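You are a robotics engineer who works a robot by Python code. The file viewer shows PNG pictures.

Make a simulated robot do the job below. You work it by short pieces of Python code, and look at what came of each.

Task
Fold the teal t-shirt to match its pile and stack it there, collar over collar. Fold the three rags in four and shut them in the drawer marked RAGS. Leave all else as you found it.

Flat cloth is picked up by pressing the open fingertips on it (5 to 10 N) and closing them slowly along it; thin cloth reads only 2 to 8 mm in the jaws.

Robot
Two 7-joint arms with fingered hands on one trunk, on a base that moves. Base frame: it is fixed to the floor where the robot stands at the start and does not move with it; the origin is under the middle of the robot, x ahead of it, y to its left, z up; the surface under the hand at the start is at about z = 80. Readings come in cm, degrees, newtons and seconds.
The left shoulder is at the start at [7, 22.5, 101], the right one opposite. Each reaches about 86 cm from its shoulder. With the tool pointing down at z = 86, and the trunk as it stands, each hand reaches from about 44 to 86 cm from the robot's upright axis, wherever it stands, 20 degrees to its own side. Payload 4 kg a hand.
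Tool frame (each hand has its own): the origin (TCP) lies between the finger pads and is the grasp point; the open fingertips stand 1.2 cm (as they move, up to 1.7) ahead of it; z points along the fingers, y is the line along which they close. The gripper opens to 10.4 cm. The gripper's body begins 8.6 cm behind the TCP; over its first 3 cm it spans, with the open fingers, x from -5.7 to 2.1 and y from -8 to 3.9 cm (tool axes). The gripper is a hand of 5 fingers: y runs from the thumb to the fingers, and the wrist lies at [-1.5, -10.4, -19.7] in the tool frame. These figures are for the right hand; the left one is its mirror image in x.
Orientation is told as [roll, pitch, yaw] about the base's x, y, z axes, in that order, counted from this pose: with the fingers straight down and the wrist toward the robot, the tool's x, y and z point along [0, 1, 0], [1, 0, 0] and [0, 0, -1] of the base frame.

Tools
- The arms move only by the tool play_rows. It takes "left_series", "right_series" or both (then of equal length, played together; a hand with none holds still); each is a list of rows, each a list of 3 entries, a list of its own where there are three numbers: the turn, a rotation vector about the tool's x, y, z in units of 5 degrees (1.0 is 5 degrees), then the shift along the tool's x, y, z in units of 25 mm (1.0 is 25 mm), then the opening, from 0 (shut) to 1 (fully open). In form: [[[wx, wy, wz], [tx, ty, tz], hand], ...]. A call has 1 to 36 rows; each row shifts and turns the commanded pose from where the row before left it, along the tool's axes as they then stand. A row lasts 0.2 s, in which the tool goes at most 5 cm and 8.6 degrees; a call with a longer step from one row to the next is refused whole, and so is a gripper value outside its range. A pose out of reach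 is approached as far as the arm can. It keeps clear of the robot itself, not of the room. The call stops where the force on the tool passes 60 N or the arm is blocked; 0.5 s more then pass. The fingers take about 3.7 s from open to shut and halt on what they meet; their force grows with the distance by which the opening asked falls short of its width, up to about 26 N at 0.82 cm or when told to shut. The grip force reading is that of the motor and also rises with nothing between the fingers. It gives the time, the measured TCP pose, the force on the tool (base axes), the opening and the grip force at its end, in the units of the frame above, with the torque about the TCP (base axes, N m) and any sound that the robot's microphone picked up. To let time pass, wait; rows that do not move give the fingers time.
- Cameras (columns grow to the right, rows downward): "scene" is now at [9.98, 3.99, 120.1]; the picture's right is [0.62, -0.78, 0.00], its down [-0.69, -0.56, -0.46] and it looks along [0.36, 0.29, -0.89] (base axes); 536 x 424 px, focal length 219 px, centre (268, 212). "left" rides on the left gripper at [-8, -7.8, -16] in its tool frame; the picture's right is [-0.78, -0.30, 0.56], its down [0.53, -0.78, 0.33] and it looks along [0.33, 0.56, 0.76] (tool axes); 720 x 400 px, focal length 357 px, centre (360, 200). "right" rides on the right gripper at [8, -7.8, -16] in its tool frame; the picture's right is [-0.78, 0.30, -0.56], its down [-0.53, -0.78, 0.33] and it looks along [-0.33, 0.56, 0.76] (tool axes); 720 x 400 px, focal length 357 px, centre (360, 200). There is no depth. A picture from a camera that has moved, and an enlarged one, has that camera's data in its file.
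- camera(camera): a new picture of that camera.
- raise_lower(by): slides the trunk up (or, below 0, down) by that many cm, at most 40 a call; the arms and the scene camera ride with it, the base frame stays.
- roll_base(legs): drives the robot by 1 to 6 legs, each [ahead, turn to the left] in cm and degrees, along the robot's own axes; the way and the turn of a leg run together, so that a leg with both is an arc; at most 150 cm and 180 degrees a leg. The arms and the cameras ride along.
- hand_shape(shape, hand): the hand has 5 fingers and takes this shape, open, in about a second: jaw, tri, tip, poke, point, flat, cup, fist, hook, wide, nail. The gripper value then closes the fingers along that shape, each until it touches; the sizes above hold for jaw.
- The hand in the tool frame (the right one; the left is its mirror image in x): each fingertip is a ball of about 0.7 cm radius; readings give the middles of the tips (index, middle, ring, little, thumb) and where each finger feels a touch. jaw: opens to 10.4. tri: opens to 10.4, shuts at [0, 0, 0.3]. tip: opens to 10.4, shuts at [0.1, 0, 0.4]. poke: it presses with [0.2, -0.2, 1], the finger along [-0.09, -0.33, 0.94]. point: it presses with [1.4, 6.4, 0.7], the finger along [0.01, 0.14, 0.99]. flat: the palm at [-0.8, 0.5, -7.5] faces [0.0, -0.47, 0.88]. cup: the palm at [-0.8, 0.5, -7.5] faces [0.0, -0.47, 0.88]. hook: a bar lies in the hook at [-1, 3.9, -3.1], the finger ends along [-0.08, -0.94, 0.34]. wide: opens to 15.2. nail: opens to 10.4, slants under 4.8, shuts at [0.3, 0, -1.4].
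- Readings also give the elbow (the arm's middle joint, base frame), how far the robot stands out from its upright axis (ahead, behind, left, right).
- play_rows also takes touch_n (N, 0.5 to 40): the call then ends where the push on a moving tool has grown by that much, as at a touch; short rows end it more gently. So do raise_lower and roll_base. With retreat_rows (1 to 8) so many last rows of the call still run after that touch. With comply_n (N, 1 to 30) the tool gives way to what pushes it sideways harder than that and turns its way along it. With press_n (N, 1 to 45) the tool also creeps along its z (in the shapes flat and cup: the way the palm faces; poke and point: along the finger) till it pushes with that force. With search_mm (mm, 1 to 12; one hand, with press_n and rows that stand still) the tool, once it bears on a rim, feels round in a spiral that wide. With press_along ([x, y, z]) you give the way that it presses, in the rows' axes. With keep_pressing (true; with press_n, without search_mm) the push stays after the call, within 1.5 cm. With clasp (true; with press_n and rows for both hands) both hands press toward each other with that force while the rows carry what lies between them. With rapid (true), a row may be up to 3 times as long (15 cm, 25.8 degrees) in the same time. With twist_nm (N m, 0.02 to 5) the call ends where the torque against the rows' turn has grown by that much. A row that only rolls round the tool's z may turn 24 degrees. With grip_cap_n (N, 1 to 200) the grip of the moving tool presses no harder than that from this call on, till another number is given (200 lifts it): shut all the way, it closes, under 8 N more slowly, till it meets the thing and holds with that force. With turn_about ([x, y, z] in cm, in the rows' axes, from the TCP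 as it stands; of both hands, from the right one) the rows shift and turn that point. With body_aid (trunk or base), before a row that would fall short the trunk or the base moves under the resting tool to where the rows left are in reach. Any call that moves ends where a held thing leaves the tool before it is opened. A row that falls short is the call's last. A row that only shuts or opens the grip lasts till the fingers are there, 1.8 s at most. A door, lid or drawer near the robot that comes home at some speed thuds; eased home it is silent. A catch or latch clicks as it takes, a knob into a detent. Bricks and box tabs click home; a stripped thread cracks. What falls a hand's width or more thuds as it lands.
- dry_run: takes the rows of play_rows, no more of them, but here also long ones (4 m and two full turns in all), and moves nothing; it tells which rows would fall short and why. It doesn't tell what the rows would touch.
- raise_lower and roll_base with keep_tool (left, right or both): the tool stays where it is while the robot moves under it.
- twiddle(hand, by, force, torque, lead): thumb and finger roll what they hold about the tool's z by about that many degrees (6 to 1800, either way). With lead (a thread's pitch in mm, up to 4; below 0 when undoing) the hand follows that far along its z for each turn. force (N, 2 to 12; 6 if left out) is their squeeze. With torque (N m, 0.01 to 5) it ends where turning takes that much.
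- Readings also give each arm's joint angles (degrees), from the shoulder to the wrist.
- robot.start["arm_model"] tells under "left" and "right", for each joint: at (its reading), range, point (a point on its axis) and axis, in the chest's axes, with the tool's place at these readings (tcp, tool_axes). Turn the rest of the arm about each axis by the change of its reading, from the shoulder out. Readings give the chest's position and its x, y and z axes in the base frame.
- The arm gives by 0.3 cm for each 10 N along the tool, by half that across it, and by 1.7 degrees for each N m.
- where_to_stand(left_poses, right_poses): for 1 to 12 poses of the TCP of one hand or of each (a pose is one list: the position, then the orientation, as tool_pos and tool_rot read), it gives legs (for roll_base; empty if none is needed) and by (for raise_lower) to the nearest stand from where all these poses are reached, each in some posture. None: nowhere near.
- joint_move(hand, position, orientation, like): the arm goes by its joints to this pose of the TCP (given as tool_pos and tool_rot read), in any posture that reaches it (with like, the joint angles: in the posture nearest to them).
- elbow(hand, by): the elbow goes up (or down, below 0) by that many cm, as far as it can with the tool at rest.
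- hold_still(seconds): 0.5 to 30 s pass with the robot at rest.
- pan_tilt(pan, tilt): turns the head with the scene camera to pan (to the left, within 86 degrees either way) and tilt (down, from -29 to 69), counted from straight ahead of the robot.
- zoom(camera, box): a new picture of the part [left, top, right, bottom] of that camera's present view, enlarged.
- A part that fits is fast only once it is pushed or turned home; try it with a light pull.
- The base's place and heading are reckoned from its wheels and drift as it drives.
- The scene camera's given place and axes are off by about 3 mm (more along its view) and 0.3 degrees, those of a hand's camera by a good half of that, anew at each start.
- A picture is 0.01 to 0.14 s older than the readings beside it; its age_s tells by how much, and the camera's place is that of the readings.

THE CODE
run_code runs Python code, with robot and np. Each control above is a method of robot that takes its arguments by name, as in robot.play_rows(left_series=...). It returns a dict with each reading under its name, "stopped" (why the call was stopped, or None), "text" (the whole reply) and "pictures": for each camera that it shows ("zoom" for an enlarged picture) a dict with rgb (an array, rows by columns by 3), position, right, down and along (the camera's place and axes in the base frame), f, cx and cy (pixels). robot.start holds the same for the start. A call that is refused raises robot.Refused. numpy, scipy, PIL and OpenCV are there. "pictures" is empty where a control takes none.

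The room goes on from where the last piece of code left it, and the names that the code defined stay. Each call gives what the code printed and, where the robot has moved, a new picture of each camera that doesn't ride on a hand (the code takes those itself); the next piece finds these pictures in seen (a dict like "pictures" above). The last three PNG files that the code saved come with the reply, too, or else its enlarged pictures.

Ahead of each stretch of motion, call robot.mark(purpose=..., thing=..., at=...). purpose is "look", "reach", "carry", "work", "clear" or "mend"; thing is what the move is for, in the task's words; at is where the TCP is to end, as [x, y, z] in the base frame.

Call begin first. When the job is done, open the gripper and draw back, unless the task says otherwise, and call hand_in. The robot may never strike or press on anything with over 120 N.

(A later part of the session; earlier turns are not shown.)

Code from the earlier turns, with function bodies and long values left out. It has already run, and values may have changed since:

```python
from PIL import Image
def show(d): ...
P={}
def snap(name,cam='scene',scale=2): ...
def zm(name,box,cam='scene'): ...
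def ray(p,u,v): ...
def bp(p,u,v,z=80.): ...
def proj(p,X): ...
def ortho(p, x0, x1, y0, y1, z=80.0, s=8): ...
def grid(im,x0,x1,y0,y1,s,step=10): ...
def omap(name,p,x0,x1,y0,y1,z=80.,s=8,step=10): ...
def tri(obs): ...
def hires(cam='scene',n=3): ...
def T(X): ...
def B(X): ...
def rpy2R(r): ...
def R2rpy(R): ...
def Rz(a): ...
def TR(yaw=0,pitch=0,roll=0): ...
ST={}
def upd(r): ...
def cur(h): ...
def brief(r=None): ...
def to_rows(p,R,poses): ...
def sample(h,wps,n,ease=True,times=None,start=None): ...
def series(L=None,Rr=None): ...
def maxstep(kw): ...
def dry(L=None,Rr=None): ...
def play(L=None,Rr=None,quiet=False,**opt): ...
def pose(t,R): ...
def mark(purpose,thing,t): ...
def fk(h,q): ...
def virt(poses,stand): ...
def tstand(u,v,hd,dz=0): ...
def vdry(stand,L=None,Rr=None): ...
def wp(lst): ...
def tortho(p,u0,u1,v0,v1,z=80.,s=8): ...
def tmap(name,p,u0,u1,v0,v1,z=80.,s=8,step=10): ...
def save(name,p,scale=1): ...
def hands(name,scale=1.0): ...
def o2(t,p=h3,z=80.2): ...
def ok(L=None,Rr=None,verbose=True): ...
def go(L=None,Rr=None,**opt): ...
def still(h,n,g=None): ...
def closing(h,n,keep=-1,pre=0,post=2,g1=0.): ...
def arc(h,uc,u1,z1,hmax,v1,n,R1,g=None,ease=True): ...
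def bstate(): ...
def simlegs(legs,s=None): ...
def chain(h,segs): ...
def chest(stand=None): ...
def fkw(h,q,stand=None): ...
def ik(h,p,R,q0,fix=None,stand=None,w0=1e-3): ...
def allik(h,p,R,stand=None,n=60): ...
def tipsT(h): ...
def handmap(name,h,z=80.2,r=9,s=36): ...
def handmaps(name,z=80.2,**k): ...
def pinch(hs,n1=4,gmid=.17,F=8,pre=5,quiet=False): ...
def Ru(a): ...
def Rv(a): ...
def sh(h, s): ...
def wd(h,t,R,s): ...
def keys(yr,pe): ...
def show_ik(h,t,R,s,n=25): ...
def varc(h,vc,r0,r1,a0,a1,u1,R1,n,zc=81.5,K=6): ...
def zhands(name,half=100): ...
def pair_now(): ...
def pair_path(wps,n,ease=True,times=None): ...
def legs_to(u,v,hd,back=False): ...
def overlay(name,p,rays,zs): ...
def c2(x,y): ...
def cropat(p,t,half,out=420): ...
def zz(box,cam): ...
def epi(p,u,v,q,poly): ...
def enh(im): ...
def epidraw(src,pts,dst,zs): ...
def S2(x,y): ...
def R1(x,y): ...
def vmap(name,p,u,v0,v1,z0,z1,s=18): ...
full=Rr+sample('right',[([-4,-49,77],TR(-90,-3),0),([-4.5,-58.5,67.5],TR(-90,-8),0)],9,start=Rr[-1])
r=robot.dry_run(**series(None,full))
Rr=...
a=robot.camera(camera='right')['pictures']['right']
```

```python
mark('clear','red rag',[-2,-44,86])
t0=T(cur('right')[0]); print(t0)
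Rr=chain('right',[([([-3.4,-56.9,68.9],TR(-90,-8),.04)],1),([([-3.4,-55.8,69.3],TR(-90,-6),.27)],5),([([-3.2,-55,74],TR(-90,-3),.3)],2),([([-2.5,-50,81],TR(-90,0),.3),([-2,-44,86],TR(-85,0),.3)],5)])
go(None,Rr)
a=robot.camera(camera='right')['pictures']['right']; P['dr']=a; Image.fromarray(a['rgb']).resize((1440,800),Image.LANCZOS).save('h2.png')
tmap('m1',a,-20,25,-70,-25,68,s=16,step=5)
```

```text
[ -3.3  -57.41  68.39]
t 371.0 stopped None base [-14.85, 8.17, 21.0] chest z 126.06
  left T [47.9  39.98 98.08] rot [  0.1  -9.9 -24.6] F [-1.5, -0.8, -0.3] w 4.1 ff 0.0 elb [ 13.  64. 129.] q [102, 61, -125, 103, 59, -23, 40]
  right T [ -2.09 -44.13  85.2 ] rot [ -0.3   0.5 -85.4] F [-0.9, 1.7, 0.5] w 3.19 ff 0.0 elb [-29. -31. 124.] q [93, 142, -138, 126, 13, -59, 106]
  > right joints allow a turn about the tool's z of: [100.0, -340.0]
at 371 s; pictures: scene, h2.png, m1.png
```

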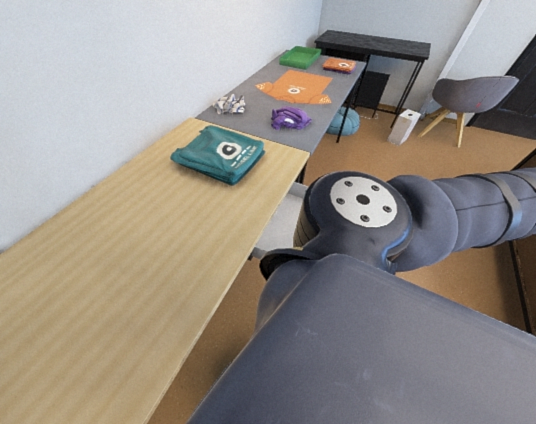

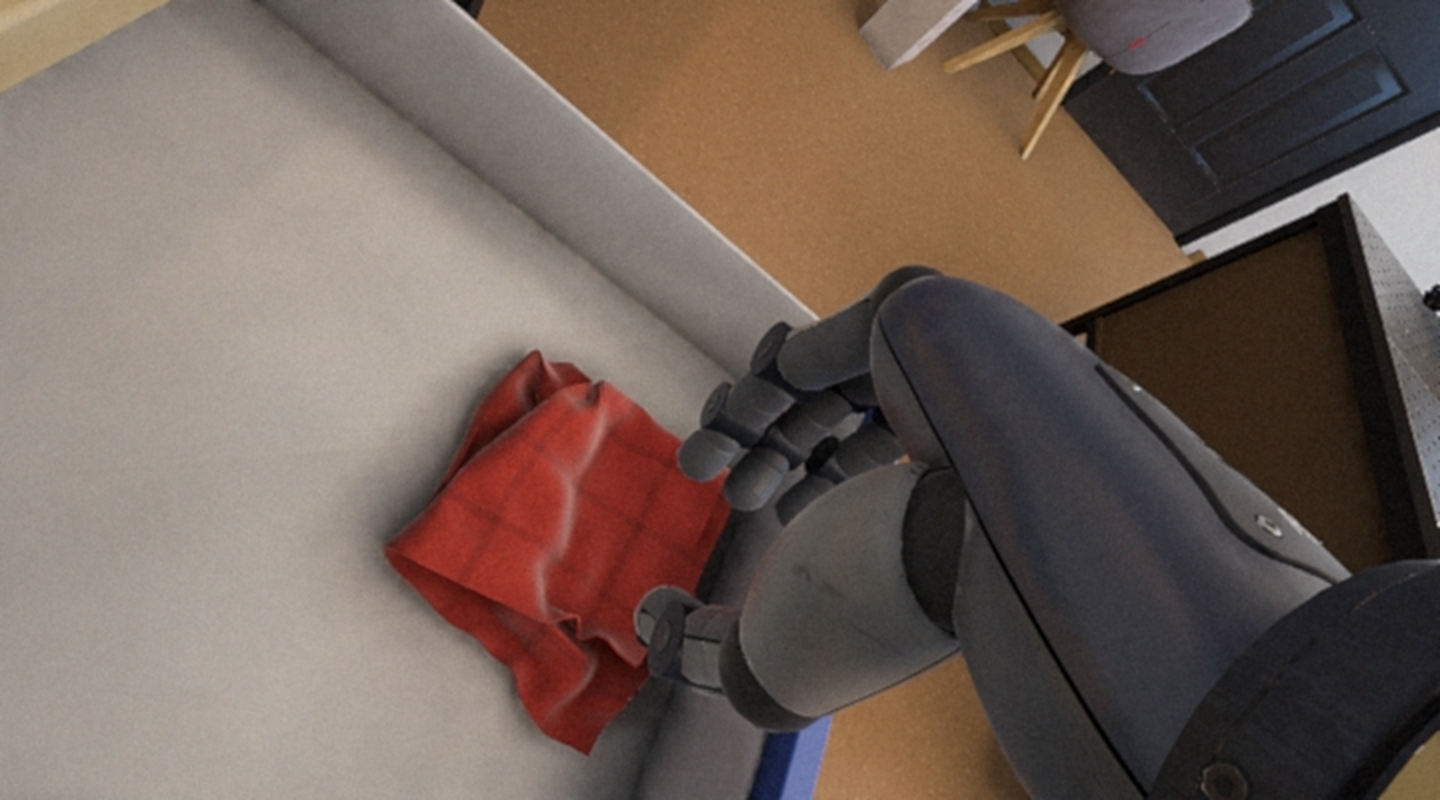

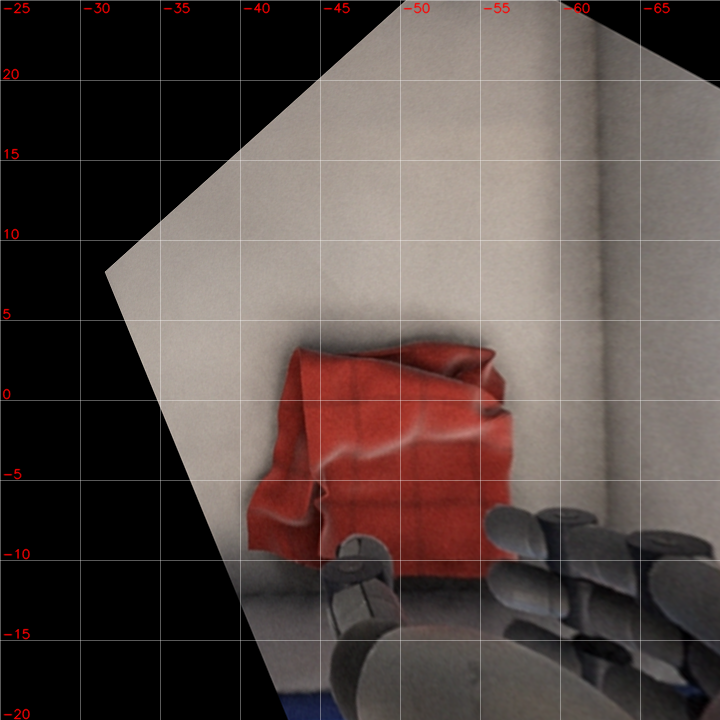

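```python
mark('look','yellow rag',T(cur('left')[0]))
r=robot.pan_tilt(pan=22,tilt=44); upd(r)
for k,v in P.items():
    if isinstance(v,dict) and 'position' in v:
        x=proj(v,B([57,67,81]))
        print(k,v['rgb'].shape[:2],round(v['f']),T(np.array(v['position'])).round(0),np.round(x))
p=hires('scene',3); P['y0']=p; Image.fromarray(p['rgb']).save('s1.png')
a=robot.camera(camera='left')['pictures']['left']; Image.fromarray(a['rgb']).save('h2.png')
```

```text
s0 (424, 536) 219 [ 11.   0. 120.] [97. 78.]
l0 (400, 720) 357 [ 45.  24. 112.] [200. 579.]
r0 (400, 720) 357 [ 38.  -1. 116.] [39789. 10705.]
s1 (1272, 1608) 657 [  2.  14. 148.] [436. 690.]
z_pile (424, 536) 782 [  9.  -8. 122.] [-7372.  5525.]
z_dr (424, 536) 774 [  9.  -8. 122.] [-7534.  5112.]
z_far (424, 536) 534 [  9.  -8. 122.] [-5160.  3964.]
s2 (424, 536) 219 [ 11.   4. 123.] [234. 159.]
z_rags (424, 536) 978 [ 11.   4. 123.] [173. 231.]
z_red (424, 536) 1326 [ 11.   4. 123.] [805.  25.]
h2 (1272, 1608) 657 [ 11.   4. 123.] [701. 478.]
h3 (1272, 1608) 657 [ 15.  -1. 122.] [ 82. 612.]
a1L (400, 720) 357 [ 76.  22. 101.] [  24. 1051.]
a1R (400, 720) 357 [ 68. -12. 100.] [1814.  736.]
a2L (400, 720) 357 [72. 23. 97.] [ -43. 1001.]
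a2R (400, 720) 357 [ 66. -12.  97.] [1721.  759.]
zl (424, 536) 1304 [ 15.  -1. 122.] [-728.  504.]
zr (424, 536) 1304 [ 15.  -1. 122.] [-1594.   473.]
h4 (1272, 1608) 657 [ 15.  -1. 122.] [ 85. 612.]
a3L (400, 720) 357 [ 72.  23. 100.] [ 46. 901.]
a3R (400, 720) 357 [ 66. -12. 100.] [1955.  833.]
z1 (424, 536) 714 [  2.  14. 148.] [-318.  163.]
z2 (400, 720) 529 [ 32.  26. 105.] [-313. -635.]
h5 (1272, 1608) 657 [ 15.  -1. 122.] [ 82. 612.]
a4L (400, 720) 357 [39. 21. 93.] [ 86. 431.]
a4R (400, 720) 357 [ 50. -13.  94.] [1959. 1076.]
z3 (400, 720) 840 [ 27.   8. 125.] [-148. -236.]
h6 (1272, 1608) 657 [ 15.  -1. 122.] [ 82. 612.]
a5L (400, 720) 357 [ 44.  22. 110.] [179. 394.]
a5R (400, 720) 357 [ 47. -13. 110.] [-57853. -31315.]
h7 (1272, 1608) 657 [ -3.   8. 123.] [136. 607.]
a6L (400, 720) 357 [20. 17. 98.] [162.  61.]
a6R (400, 720) 357 [ 27. -13.  98.] [-6065. -6033.]
a7L (400, 720) 357 [20. 17. 97.] [159.  59.]
a7R (400, 720) 357 [ 27. -13.  97.] [-6438. -6456.]
h8 (1272, 1608) 657 [ -3.   8. 133.] [198. 677.]
h9 (1272, 1608) 657 [ -3.   8. 133.] [198. 679.]
a8L (400, 720) 357 [48. 22. 99.] [ 46. 587.]
a8R (400, 720) 357 [ 40. -13.  98.] [5521. 4071.]
h10 (1272, 1608) 657 [ -3.   8. 133.] [198. 679.]
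a9L (400, 720) 357 [ 43.  22. 110.] [182. 750.]
a9R (400, 720) 357 [ 30. -14. 110.] [-126. -530.]
h11 (1272, 1608) 657 [ 13.   6. 132.] [-148.  907.]
a10L (400, 720) 357 [ 57. -13.  99.] [   9. -739.]
a10R (400, 720) 357 [ 35. -27.  99.] [ 510. -101.]
a11L (400, 720) 357 [ 57. -13.  97.] [  54. -636.]
a11R (400, 720) 357 [ 35. -27.  97.] [ 515. -104.]
h12 (1272, 1608) 657 [ 13.   6. 132.] [-147.  906.]
a12L (400, 720) 357 [ 59.  11. 123.] [2509. 2958.]
a12R (400, 720) 357 [ 36.  -4. 123.] [395.  81.]
h13 (1272, 1608) 657 [ 14.  12. 132.] [277. 649.]
a13L (400, 720) 357 [ 58.  12. 123.] [2356. 2804.]
a13R (400, 720) 357 [ 36.  -4. 123.] [396.  84.]
a14L (400, 720) 357 [ 60.  39. 103.] [1383. 1242.]
a14R (400, 720) 357 [35. 26. 99.] [444. 140.]
h14 (1272, 1608) 657 [ 14.  12. 132.] [278. 649.]
a15L (400, 720) 357 [ 58.  36. 109.] [2762. 3269.]
a15R (400, 720) 357 [ 31.  20. 110.] [327. -51.]
h15 (1272, 1608) 657 [ 14.  12. 132.] [278. 649.]
a16L (400, 720) 357 [ 59.  24. 101.] [-414. -686.]
a16R (400, 720) 357 [ 51.  25. 100.] [1275. -414.]
h16 (1272, 1608) 657 [ 14.  12. 132.] [277. 648.]
h17 (1272, 1608) 657 [ 14.  11. 160.] [356. 740.]
a17L (400, 720) 357 [ 59.  21. 127.] [1681. 1402.]
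a17R (400, 720) 357 [ 52.  21. 127.] [-1405.  1364.]
h18 (1272, 1608) 657 [ 14.  11. 160.] [356. 740.]
a18L (400, 720) 357 [ 36.  13. 130.] [322. 689.]
a18R (400, 720) 357 [ 35.   6. 130.] [-992. -244.]
h19 (1272, 1608) 657 [  2. -56. 160.] [-51. 650.]
a19L (400, 720) 357 [ 24. -53. 130.] [110. 692.]
a19R (400, 720) 357 [ 24. -60. 130.] [-1548. -1092.]
z0 (424, 536) 978 [  2. -56. 160.] [-993.  131.]
z19 (424, 536) 978 [  2. -56. 160.] [-993.  131.]
z20 (424, 536) 663 [  2. -56. 160.] [-602.  278.]
a20L (400, 720) 357 [ 59. -55. 125.] [-209. 1455.]
a20R (400, 720) 357 [ 59. -62. 125.] [2470. 1412.]
z21 (424, 536) 844 [  2. -56. 160.] [-839.  200.]
a21L (400, 720) 357 [ 20. -55.  90.] [-44. 654.]
a21R (400, 720) 357 [ 20. -62.  89.] [-2136. -2332.]
z22 (424, 536) 844 [  2. -56. 160.] [-839.  200.]
a22L (400, 720) 357 [ 14. -53. 100.] [ 23. 605.]
a22R (400, 720) 357 [ 13. -64. 100.] [-1319. -1457.]
a23L (400, 720) 357 [ 53. -43. 103.] [-4454. 13559.]
a23R (400, 720) 357 [ 57. -69. 101.] [1675.  914.]
a24L (400, 720) 357 [ 33. -36. 109.] [-201.  932.]
a24R (400, 720) 357 [ 34. -73. 109.] [-5881. -4309.]
z24 (424, 536) 884 [  2. -56. 134.] [-1223.   219.]
zd (424, 536) 690 [  2. -56. 134.] [-754. -193.]
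h25 (1272, 1608) 657 [  2. -56. 134.] [-298.  522.]
h26 (1272, 1608) 657 [ -5.   2. 135.] [-2273.  2892.]
rd (400, 720) 357 [  0. -37.  86.] [-1706. -2031.]
zd2 (424, 536) 928 [ -5.   2. 135.] [-4114.  3328.]
zd3 (424, 536) 580 [ -5.   2. 135.] [-2578.  2111.]
h27 (1272, 1608) 657 [ -5.   2. 135.] [-2280.  2897.]
h28 (1272, 1608) 657 [  0.  20. 136.] [824. 575.]
a28L (400, 720) 357 [ 27.  42. 109.] [308. 321.]
a28R (400, 720) 357 [ 27.   8. 113.] [ -82. -216.]
zr1 (424, 536) 1505 [  0.  20. 136.] [652. -59.]
rl1 (800, 1440) 714 [ 11.  73. 108.] [537. 259.]
zr2 (424, 536) 1505 [  0.  20. 136.] [652. -59.]
h29 (1272, 1608) 657 [  2.  17. 148.] [572. 645.]
a29L (400, 720) 357 [ 29.  28. 132.] [330. 663.]
a29R (400, 720) 357 [ 27.   8. 125.] [ -63. -100.]
z30 (424, 536) 714 [  2.  14. 148.] [-73. 131.]
z31 (424, 536) 1601 [  2.  14. 148.] [-548.  -13.]
r31 (800, 1440) 714 [ 25.  -0. 125.] [-693. -460.]
z32 (424, 536) 1092 [  2.  14. 148.] [-303.  125.]
r33 (800, 1440) 714 [ 31.  24. 107.] [-453. -634.]
r34 (800, 1440) 714 [ 32.  28. 102.] [-313. -695.]
a35L (400, 720) 357 [ 35.  27. 128.] [306. 602.]
a35R (400, 720) 357 [ 36.   1. 128.] [208.  -1.]
a36L (400, 720) 357 [ 35.  37. 112.] [259. 471.]
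a36R (400, 720) 357 [ 34.  -2. 112.] [360. -50.]
d1 (848, 1072) 438 [ -3.   7. 146.] [-454. 1166.]
dr (400, 720) 357 [  5. -36. 101.] [ 888. -111.]
at 373 s; pictures: scene, s1.png, h2.png
```

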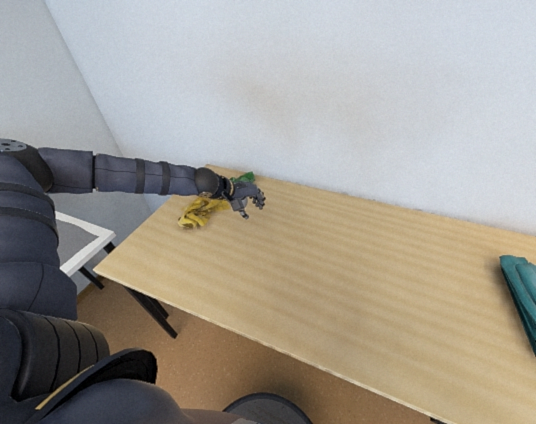

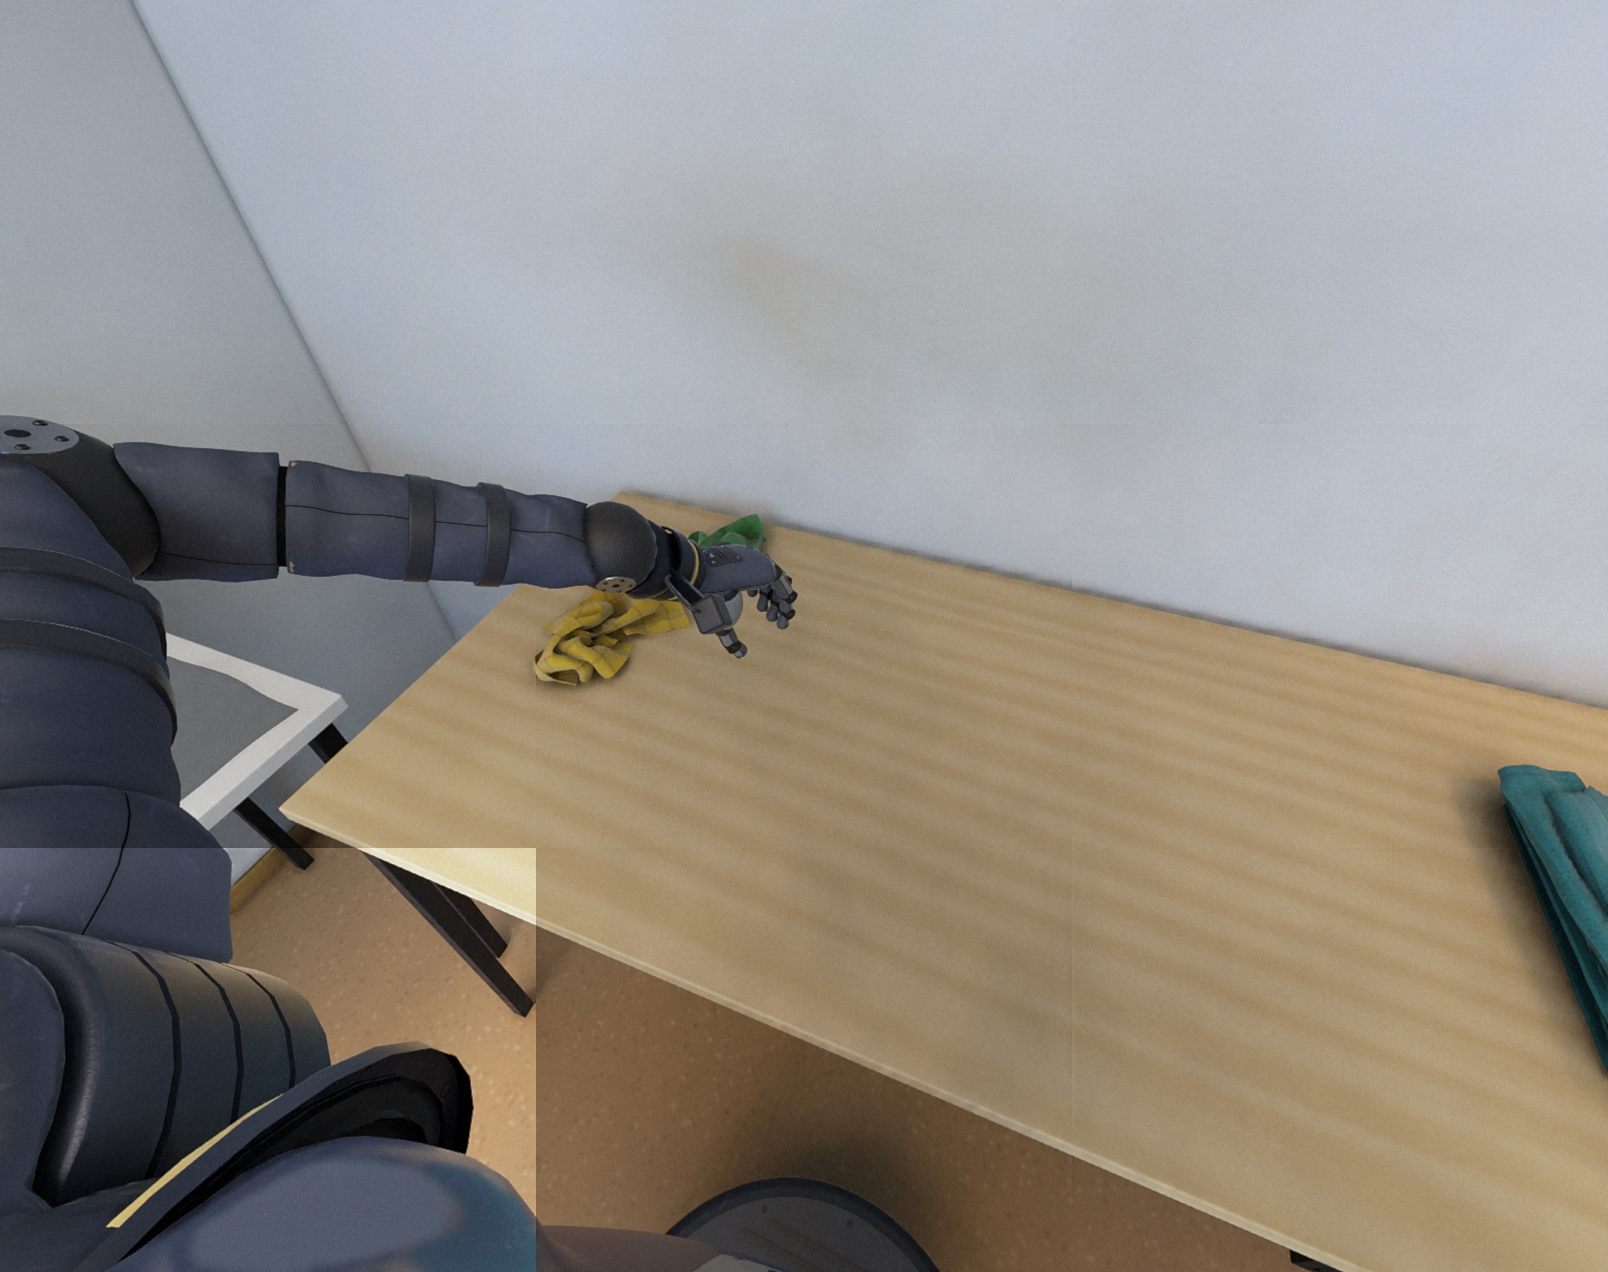

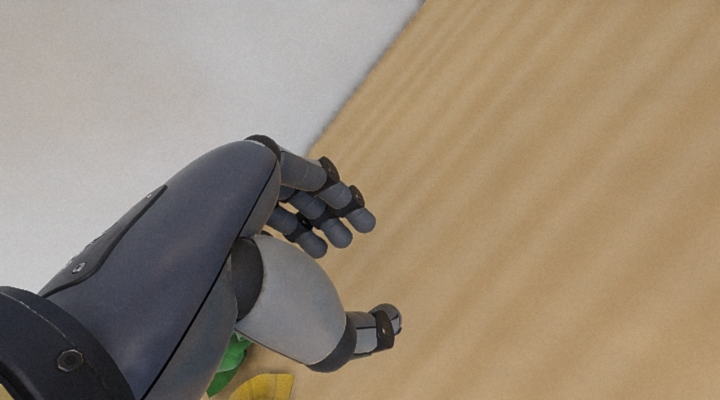

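```python
a=tmap('m1',P['h17'],40,95,48,85,81,s=16,step=5)
b=tmap('m2',P['z_rags'],40,95,48,85,81,s=16,step=5)
c=tmap('m3',P['h29'],40,95,48,85,81,s=16,step=5)
Image.fromarray(np.hstack([a,b,c])).save('m1.png')
Image.fromarray(P['z_rags']['rgb']).resize((1340,1060),Image.LANCZOS).save('m2.png')
Image.fromarray(P['rl1']['rgb']).save('m3.png')
```

```text
at 373 s; pictures: m1.png, m2.png, m3.png
```

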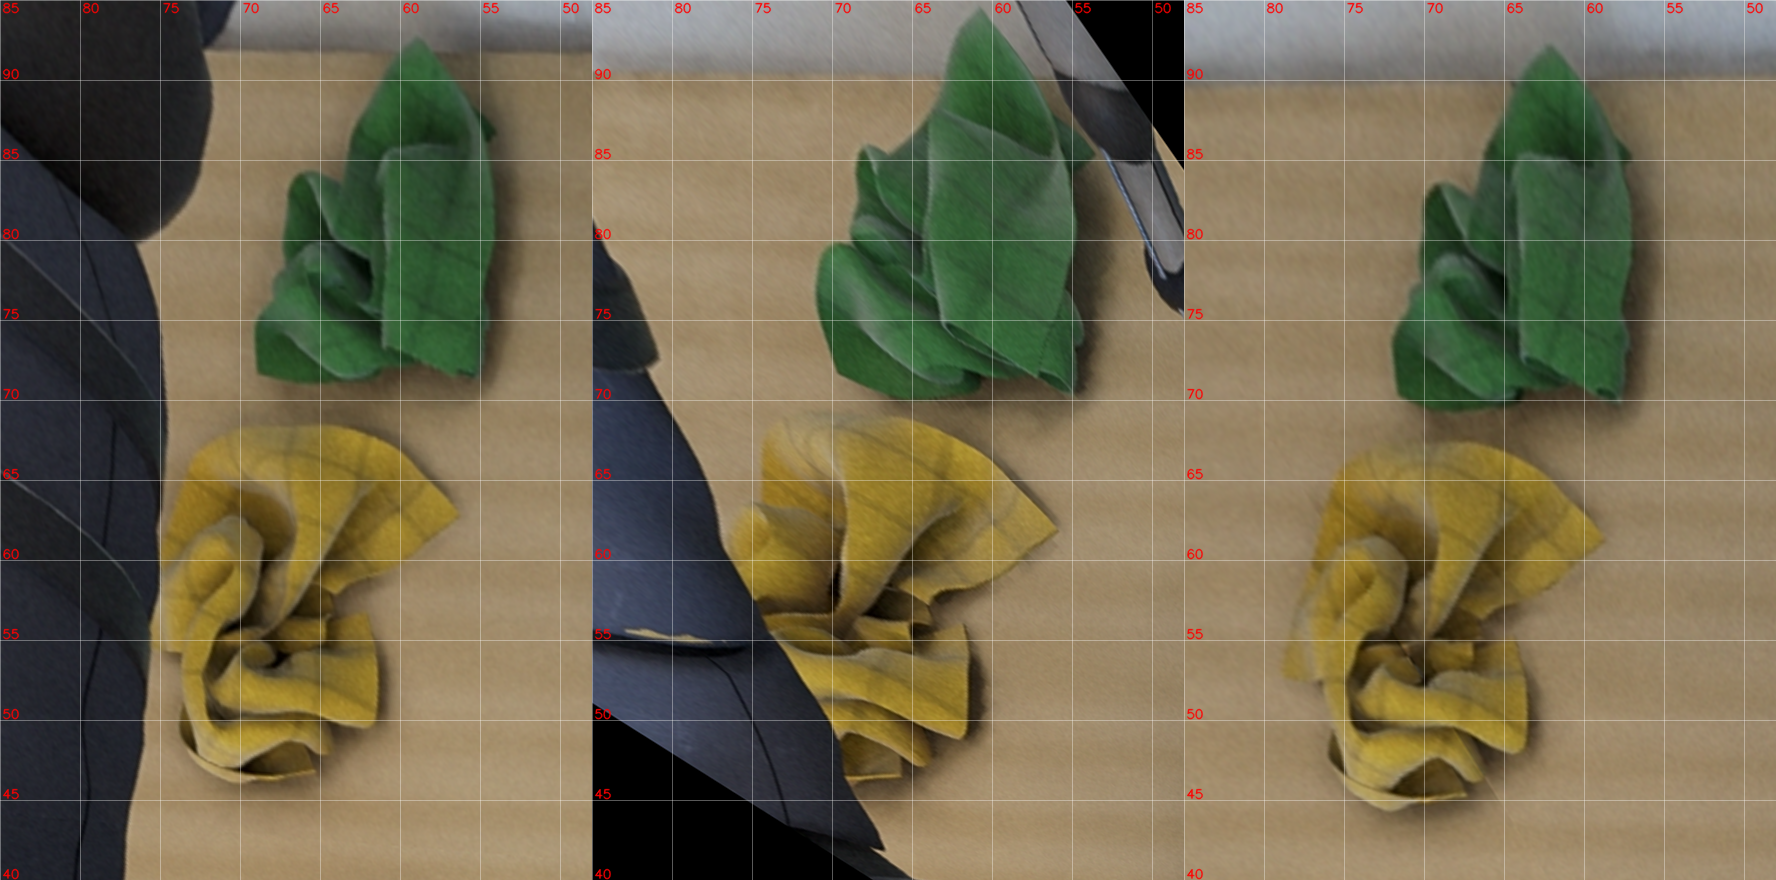

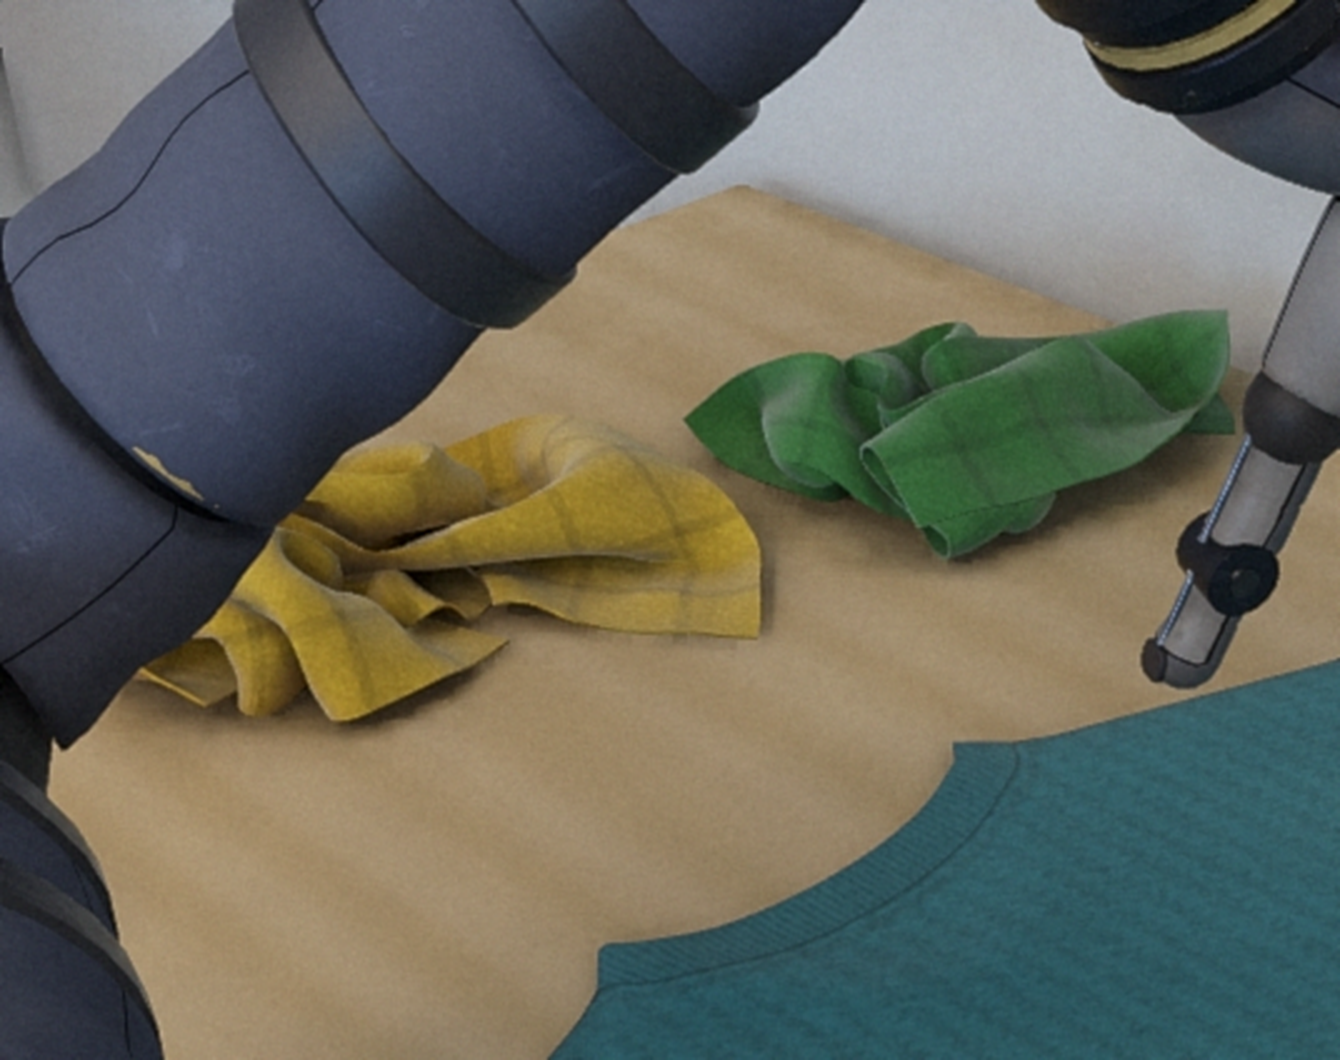

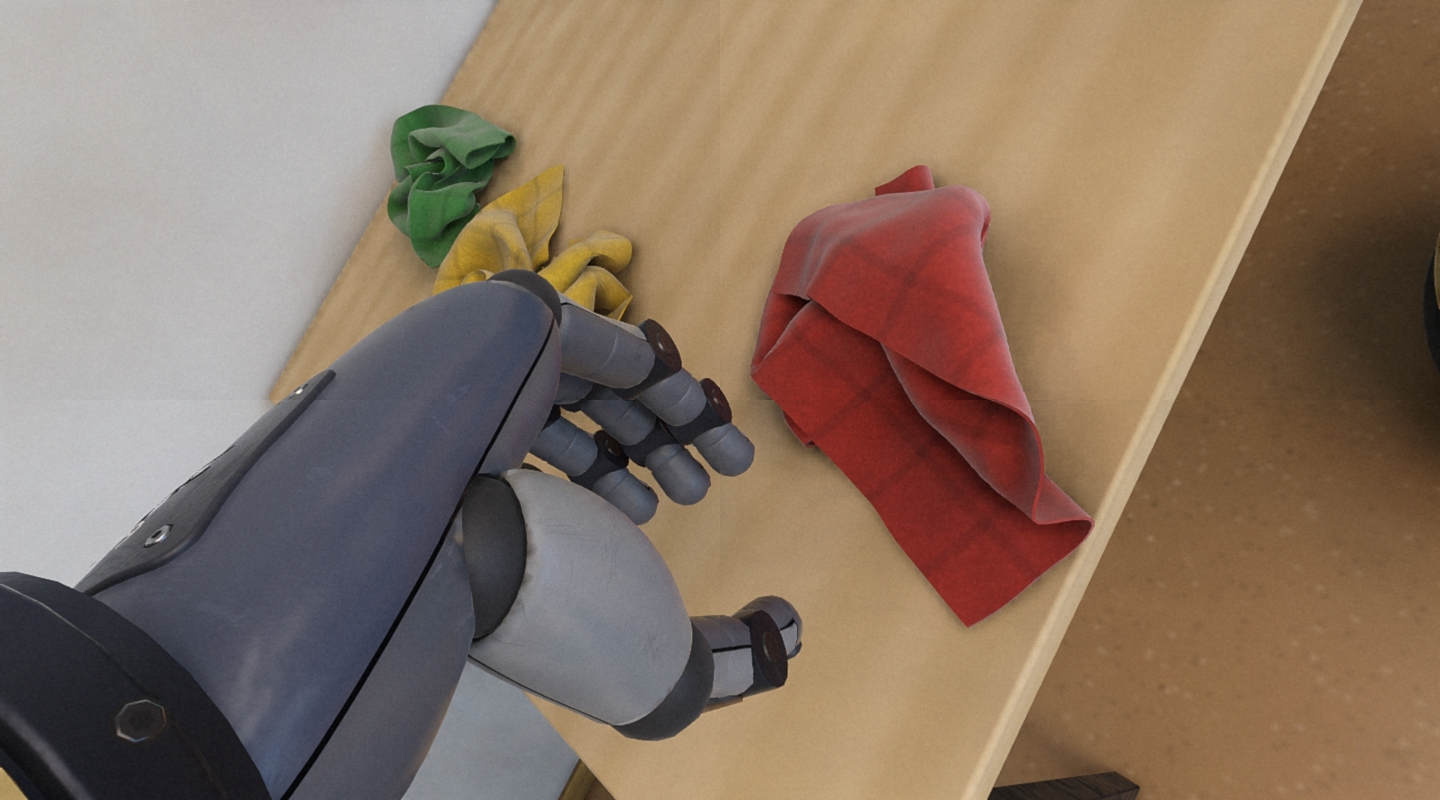

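```python
print(ST['stands out'],ST['trunk travel left (down, up)'])
print(legs_to(1,32,30))
```

```text
[65.0, 27.0, 58.0, 64.0] [-75.6, 18.4]
[[0, np.float64(58.2)], [np.float64(22.4), 0], [0, np.float64(-28.0)]]
at 373 s; pictures: none, as the robot has not moved
```

```python
mark('reach','yellow rag',[62.5,63,81.3])
Rr=sample('right',[([10,-42,93],TR(-50,0),.36),([28,-27,97],TR(-5,0),.44),([42,-2,97],TR(25,5),.46)],24)
go(None,Rr)
```

```text
t 378.2 stopped None base [-14.85, 8.17, 21.0] chest z 126.14
  left T [47.91 40.03 98.07] rot [  0.1  -9.9 -24.6] F [0.3, -0.3, -0.6] w 4.1 ff 0.0 elb [ 13.  64. 129.] q [102, 61, -125, 103, 58, -23, 41]
  right T [41.95 -1.87 97.08] rot [ 0.  -5.3 24.9] F [0.1, 0.8, -0.1] w 4.72 ff 0.1 elb [ 15. -35. 118.] q [65, 54, -79, 116, 44, -55, 46]
  > right joints allow a turn about the tool's z of: [130.0, -200.0]
at 378 s; pictures: scene
```

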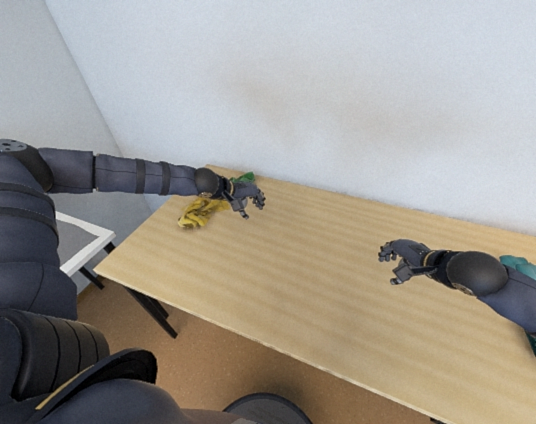

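```python
legs=[[float(a),float(b)] for a,b in legs_to(1,32,30)]
r=robot.roll_base(legs=legs); upd(r); brief(r); print(bstate())
p=hires('scene',3); P['y1']=p; Image.fromarray(p['rgb']).save('s1.png')
tmap('m1',p,35,95,45,92,80.6,s=18,step=5)
```

```text
t 384.0 stopped None base [-11.41, 30.73, 50.5] chest z 126.13
  left T [38.93 84.98 98.07] rot [ 0.1 -9.9  4.5] F [-0.9, 0.2, -0.7] w 4.11 ff 0.2 elb [ -3.  89. 129.] q [102, 61, -125, 103, 60, -22, 40]
  right T [54.28 45.56 97.05] rot [ 0.1 -5.  54.5] F [-1.2, 1.3, 0.9] w 4.72 ff 0.0 elb [ 47.   4. 118.] q [65, 54, -79, 116, 44, -56, 46]
[ 0.47 32.78 29.3 ]
at 384 s; pictures: scene, s1.png, m1.png
```

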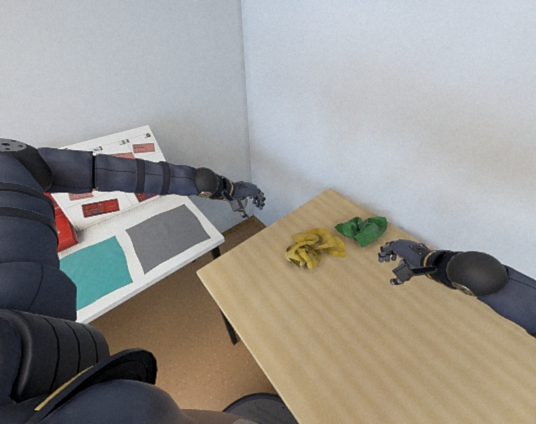

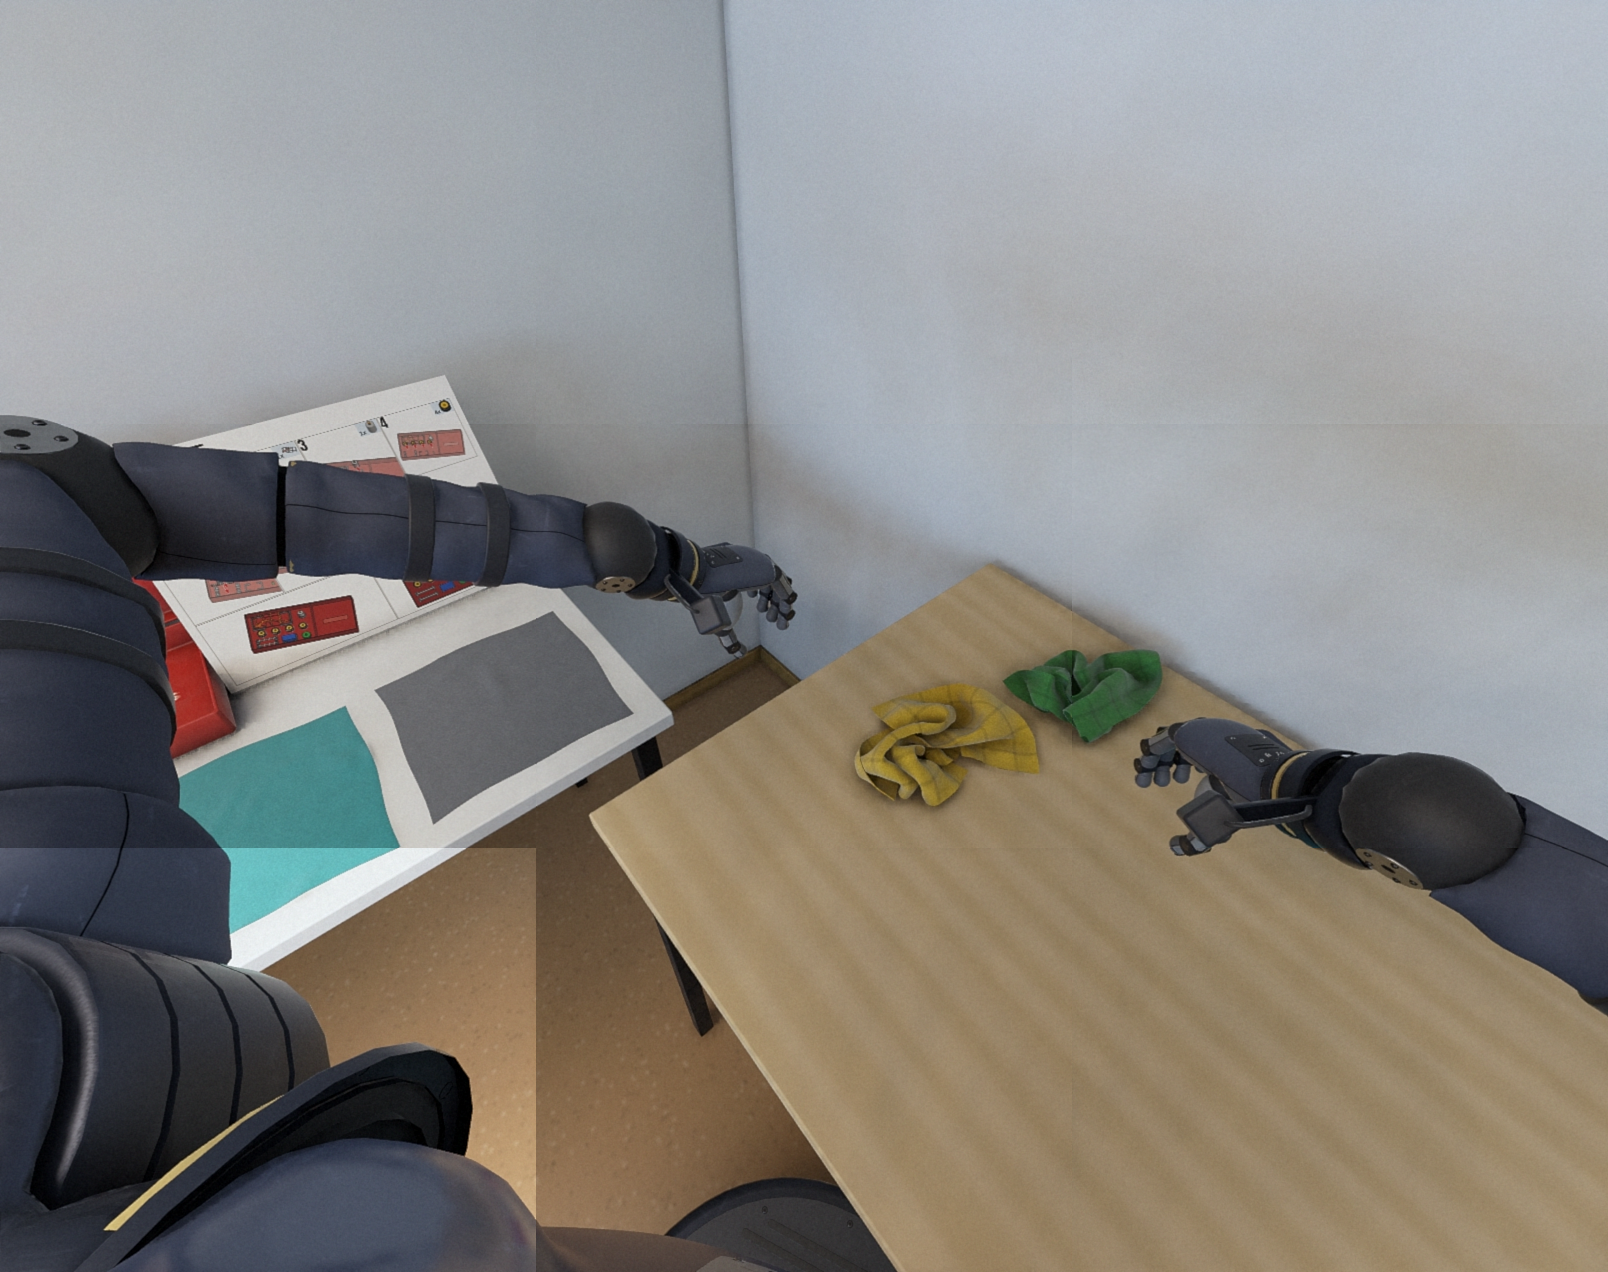

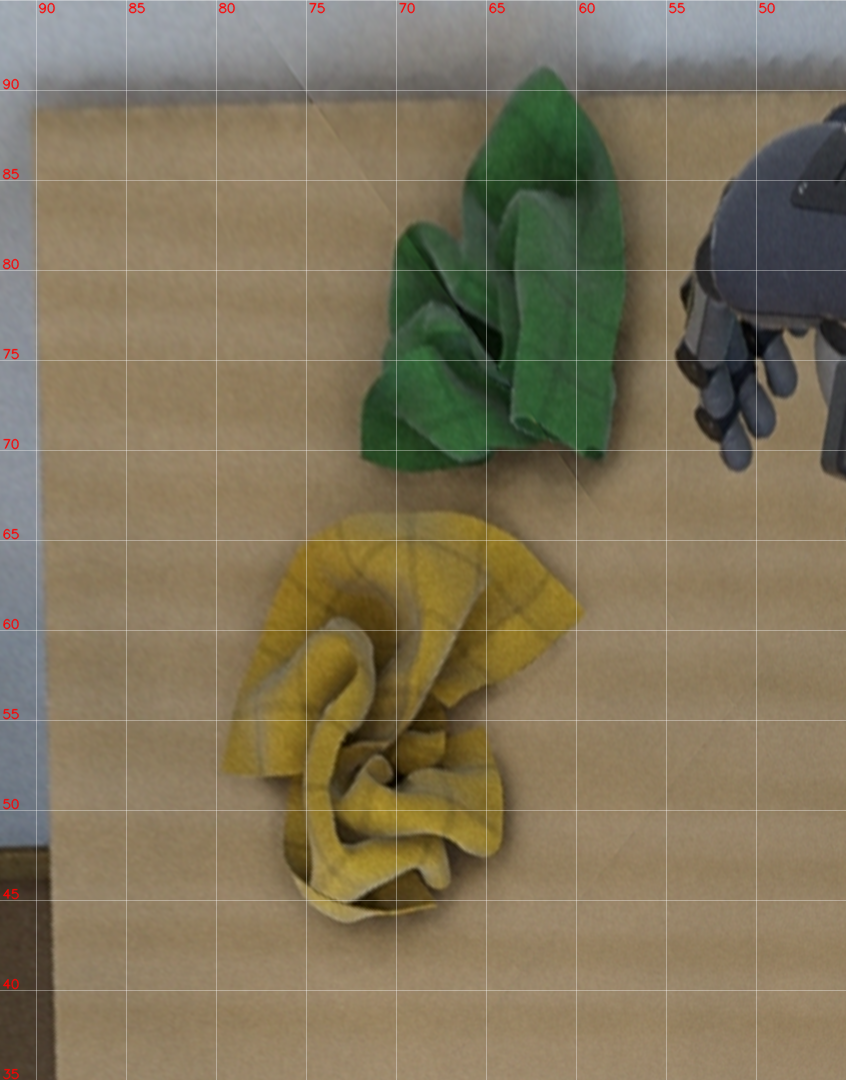

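```python
a=zm('z1',[275,212,355,276]); P['yz']=a
Image.fromarray(a['rgb']).resize((1072,848),Image.LANCZOS).save('z1.png')
b=zm('z2',[325,200,400,260]); P['gz']=b
Image.fromarray(b['rgb']).resize((1072,848),Image.LANCZOS).save('z2.png')
hands('y2')
```

```text
at 384 s; pictures: z1.png, z2.png, y2.png
```

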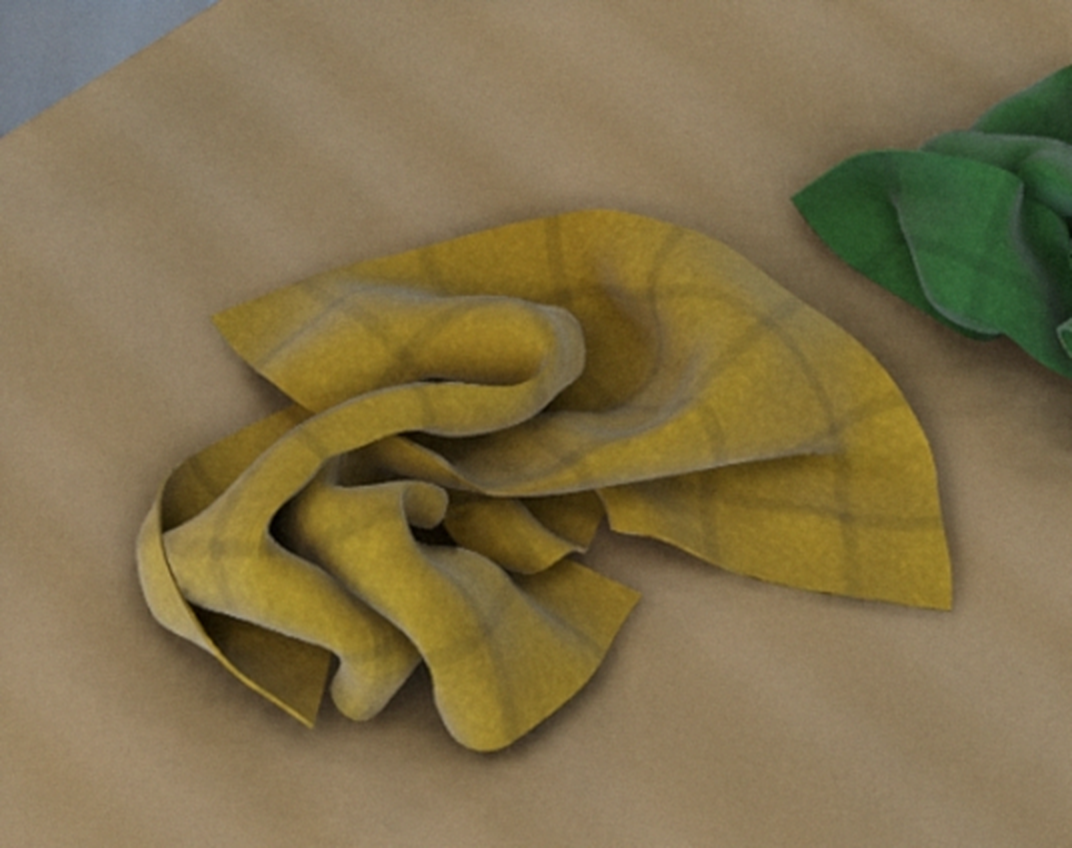

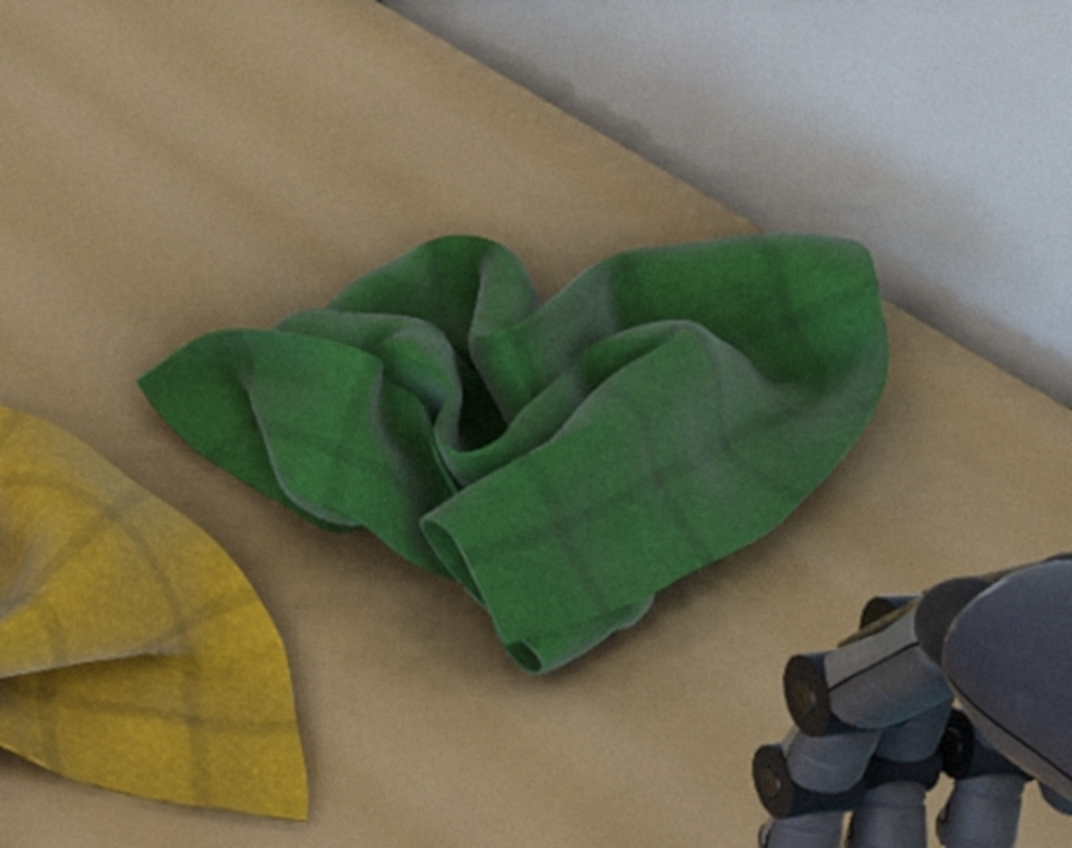

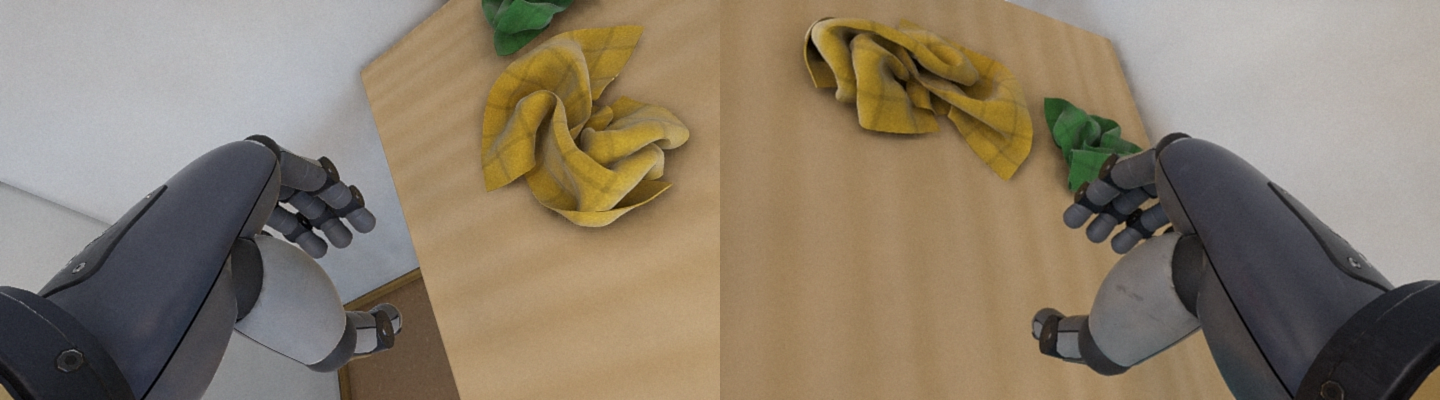

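```python
mark('reach','yellow rag',[62,64.7,81.3])
Rr=sample('right',[([60.5,61,91],TR(57,5),.46),([61.9,64.6,85.2],TR(58,5),.46)],10)
L=sample('left',[([47,84,93],TR(-12,6),.46)],10)
full=Rr+sample('right',[([62,64.7,80.6],TR(58,5),.46)],3,start=Rr[-1])
print(ok(L+[L[-1]]*3,full))
go(L,Rr)
handmap('h1','right',80.5)
hands('y3')
```

```text
True
t 387.2 stopped None base [-11.41, 30.73, 50.6] chest z 126.24
  left T [47.   83.99 93.03] rot [  0.1  -6.1 -11.8] F [-0.7, -2.0, 0.5] w 4.69 ff 0.1 elb [  6.  87. 124.] q [86, 45, -110, 76, 108, -25, -22]
  right T [62.   64.57 85.15] rot [ 0.1 -4.9 57.9] F [0.0, 0.3, 0.5] w 4.72 ff 0.1 elb [ 46.  25. 112.] q [63, 14, -82, 57, 51, -37, 24]
  > left joints allow a turn about the tool's z of: [60.0, 0.0]
  > right joints allow a turn about the tool's z of: [80.0, -10.0]
at 387 s; pictures: scene, h1.png, y3.png
```

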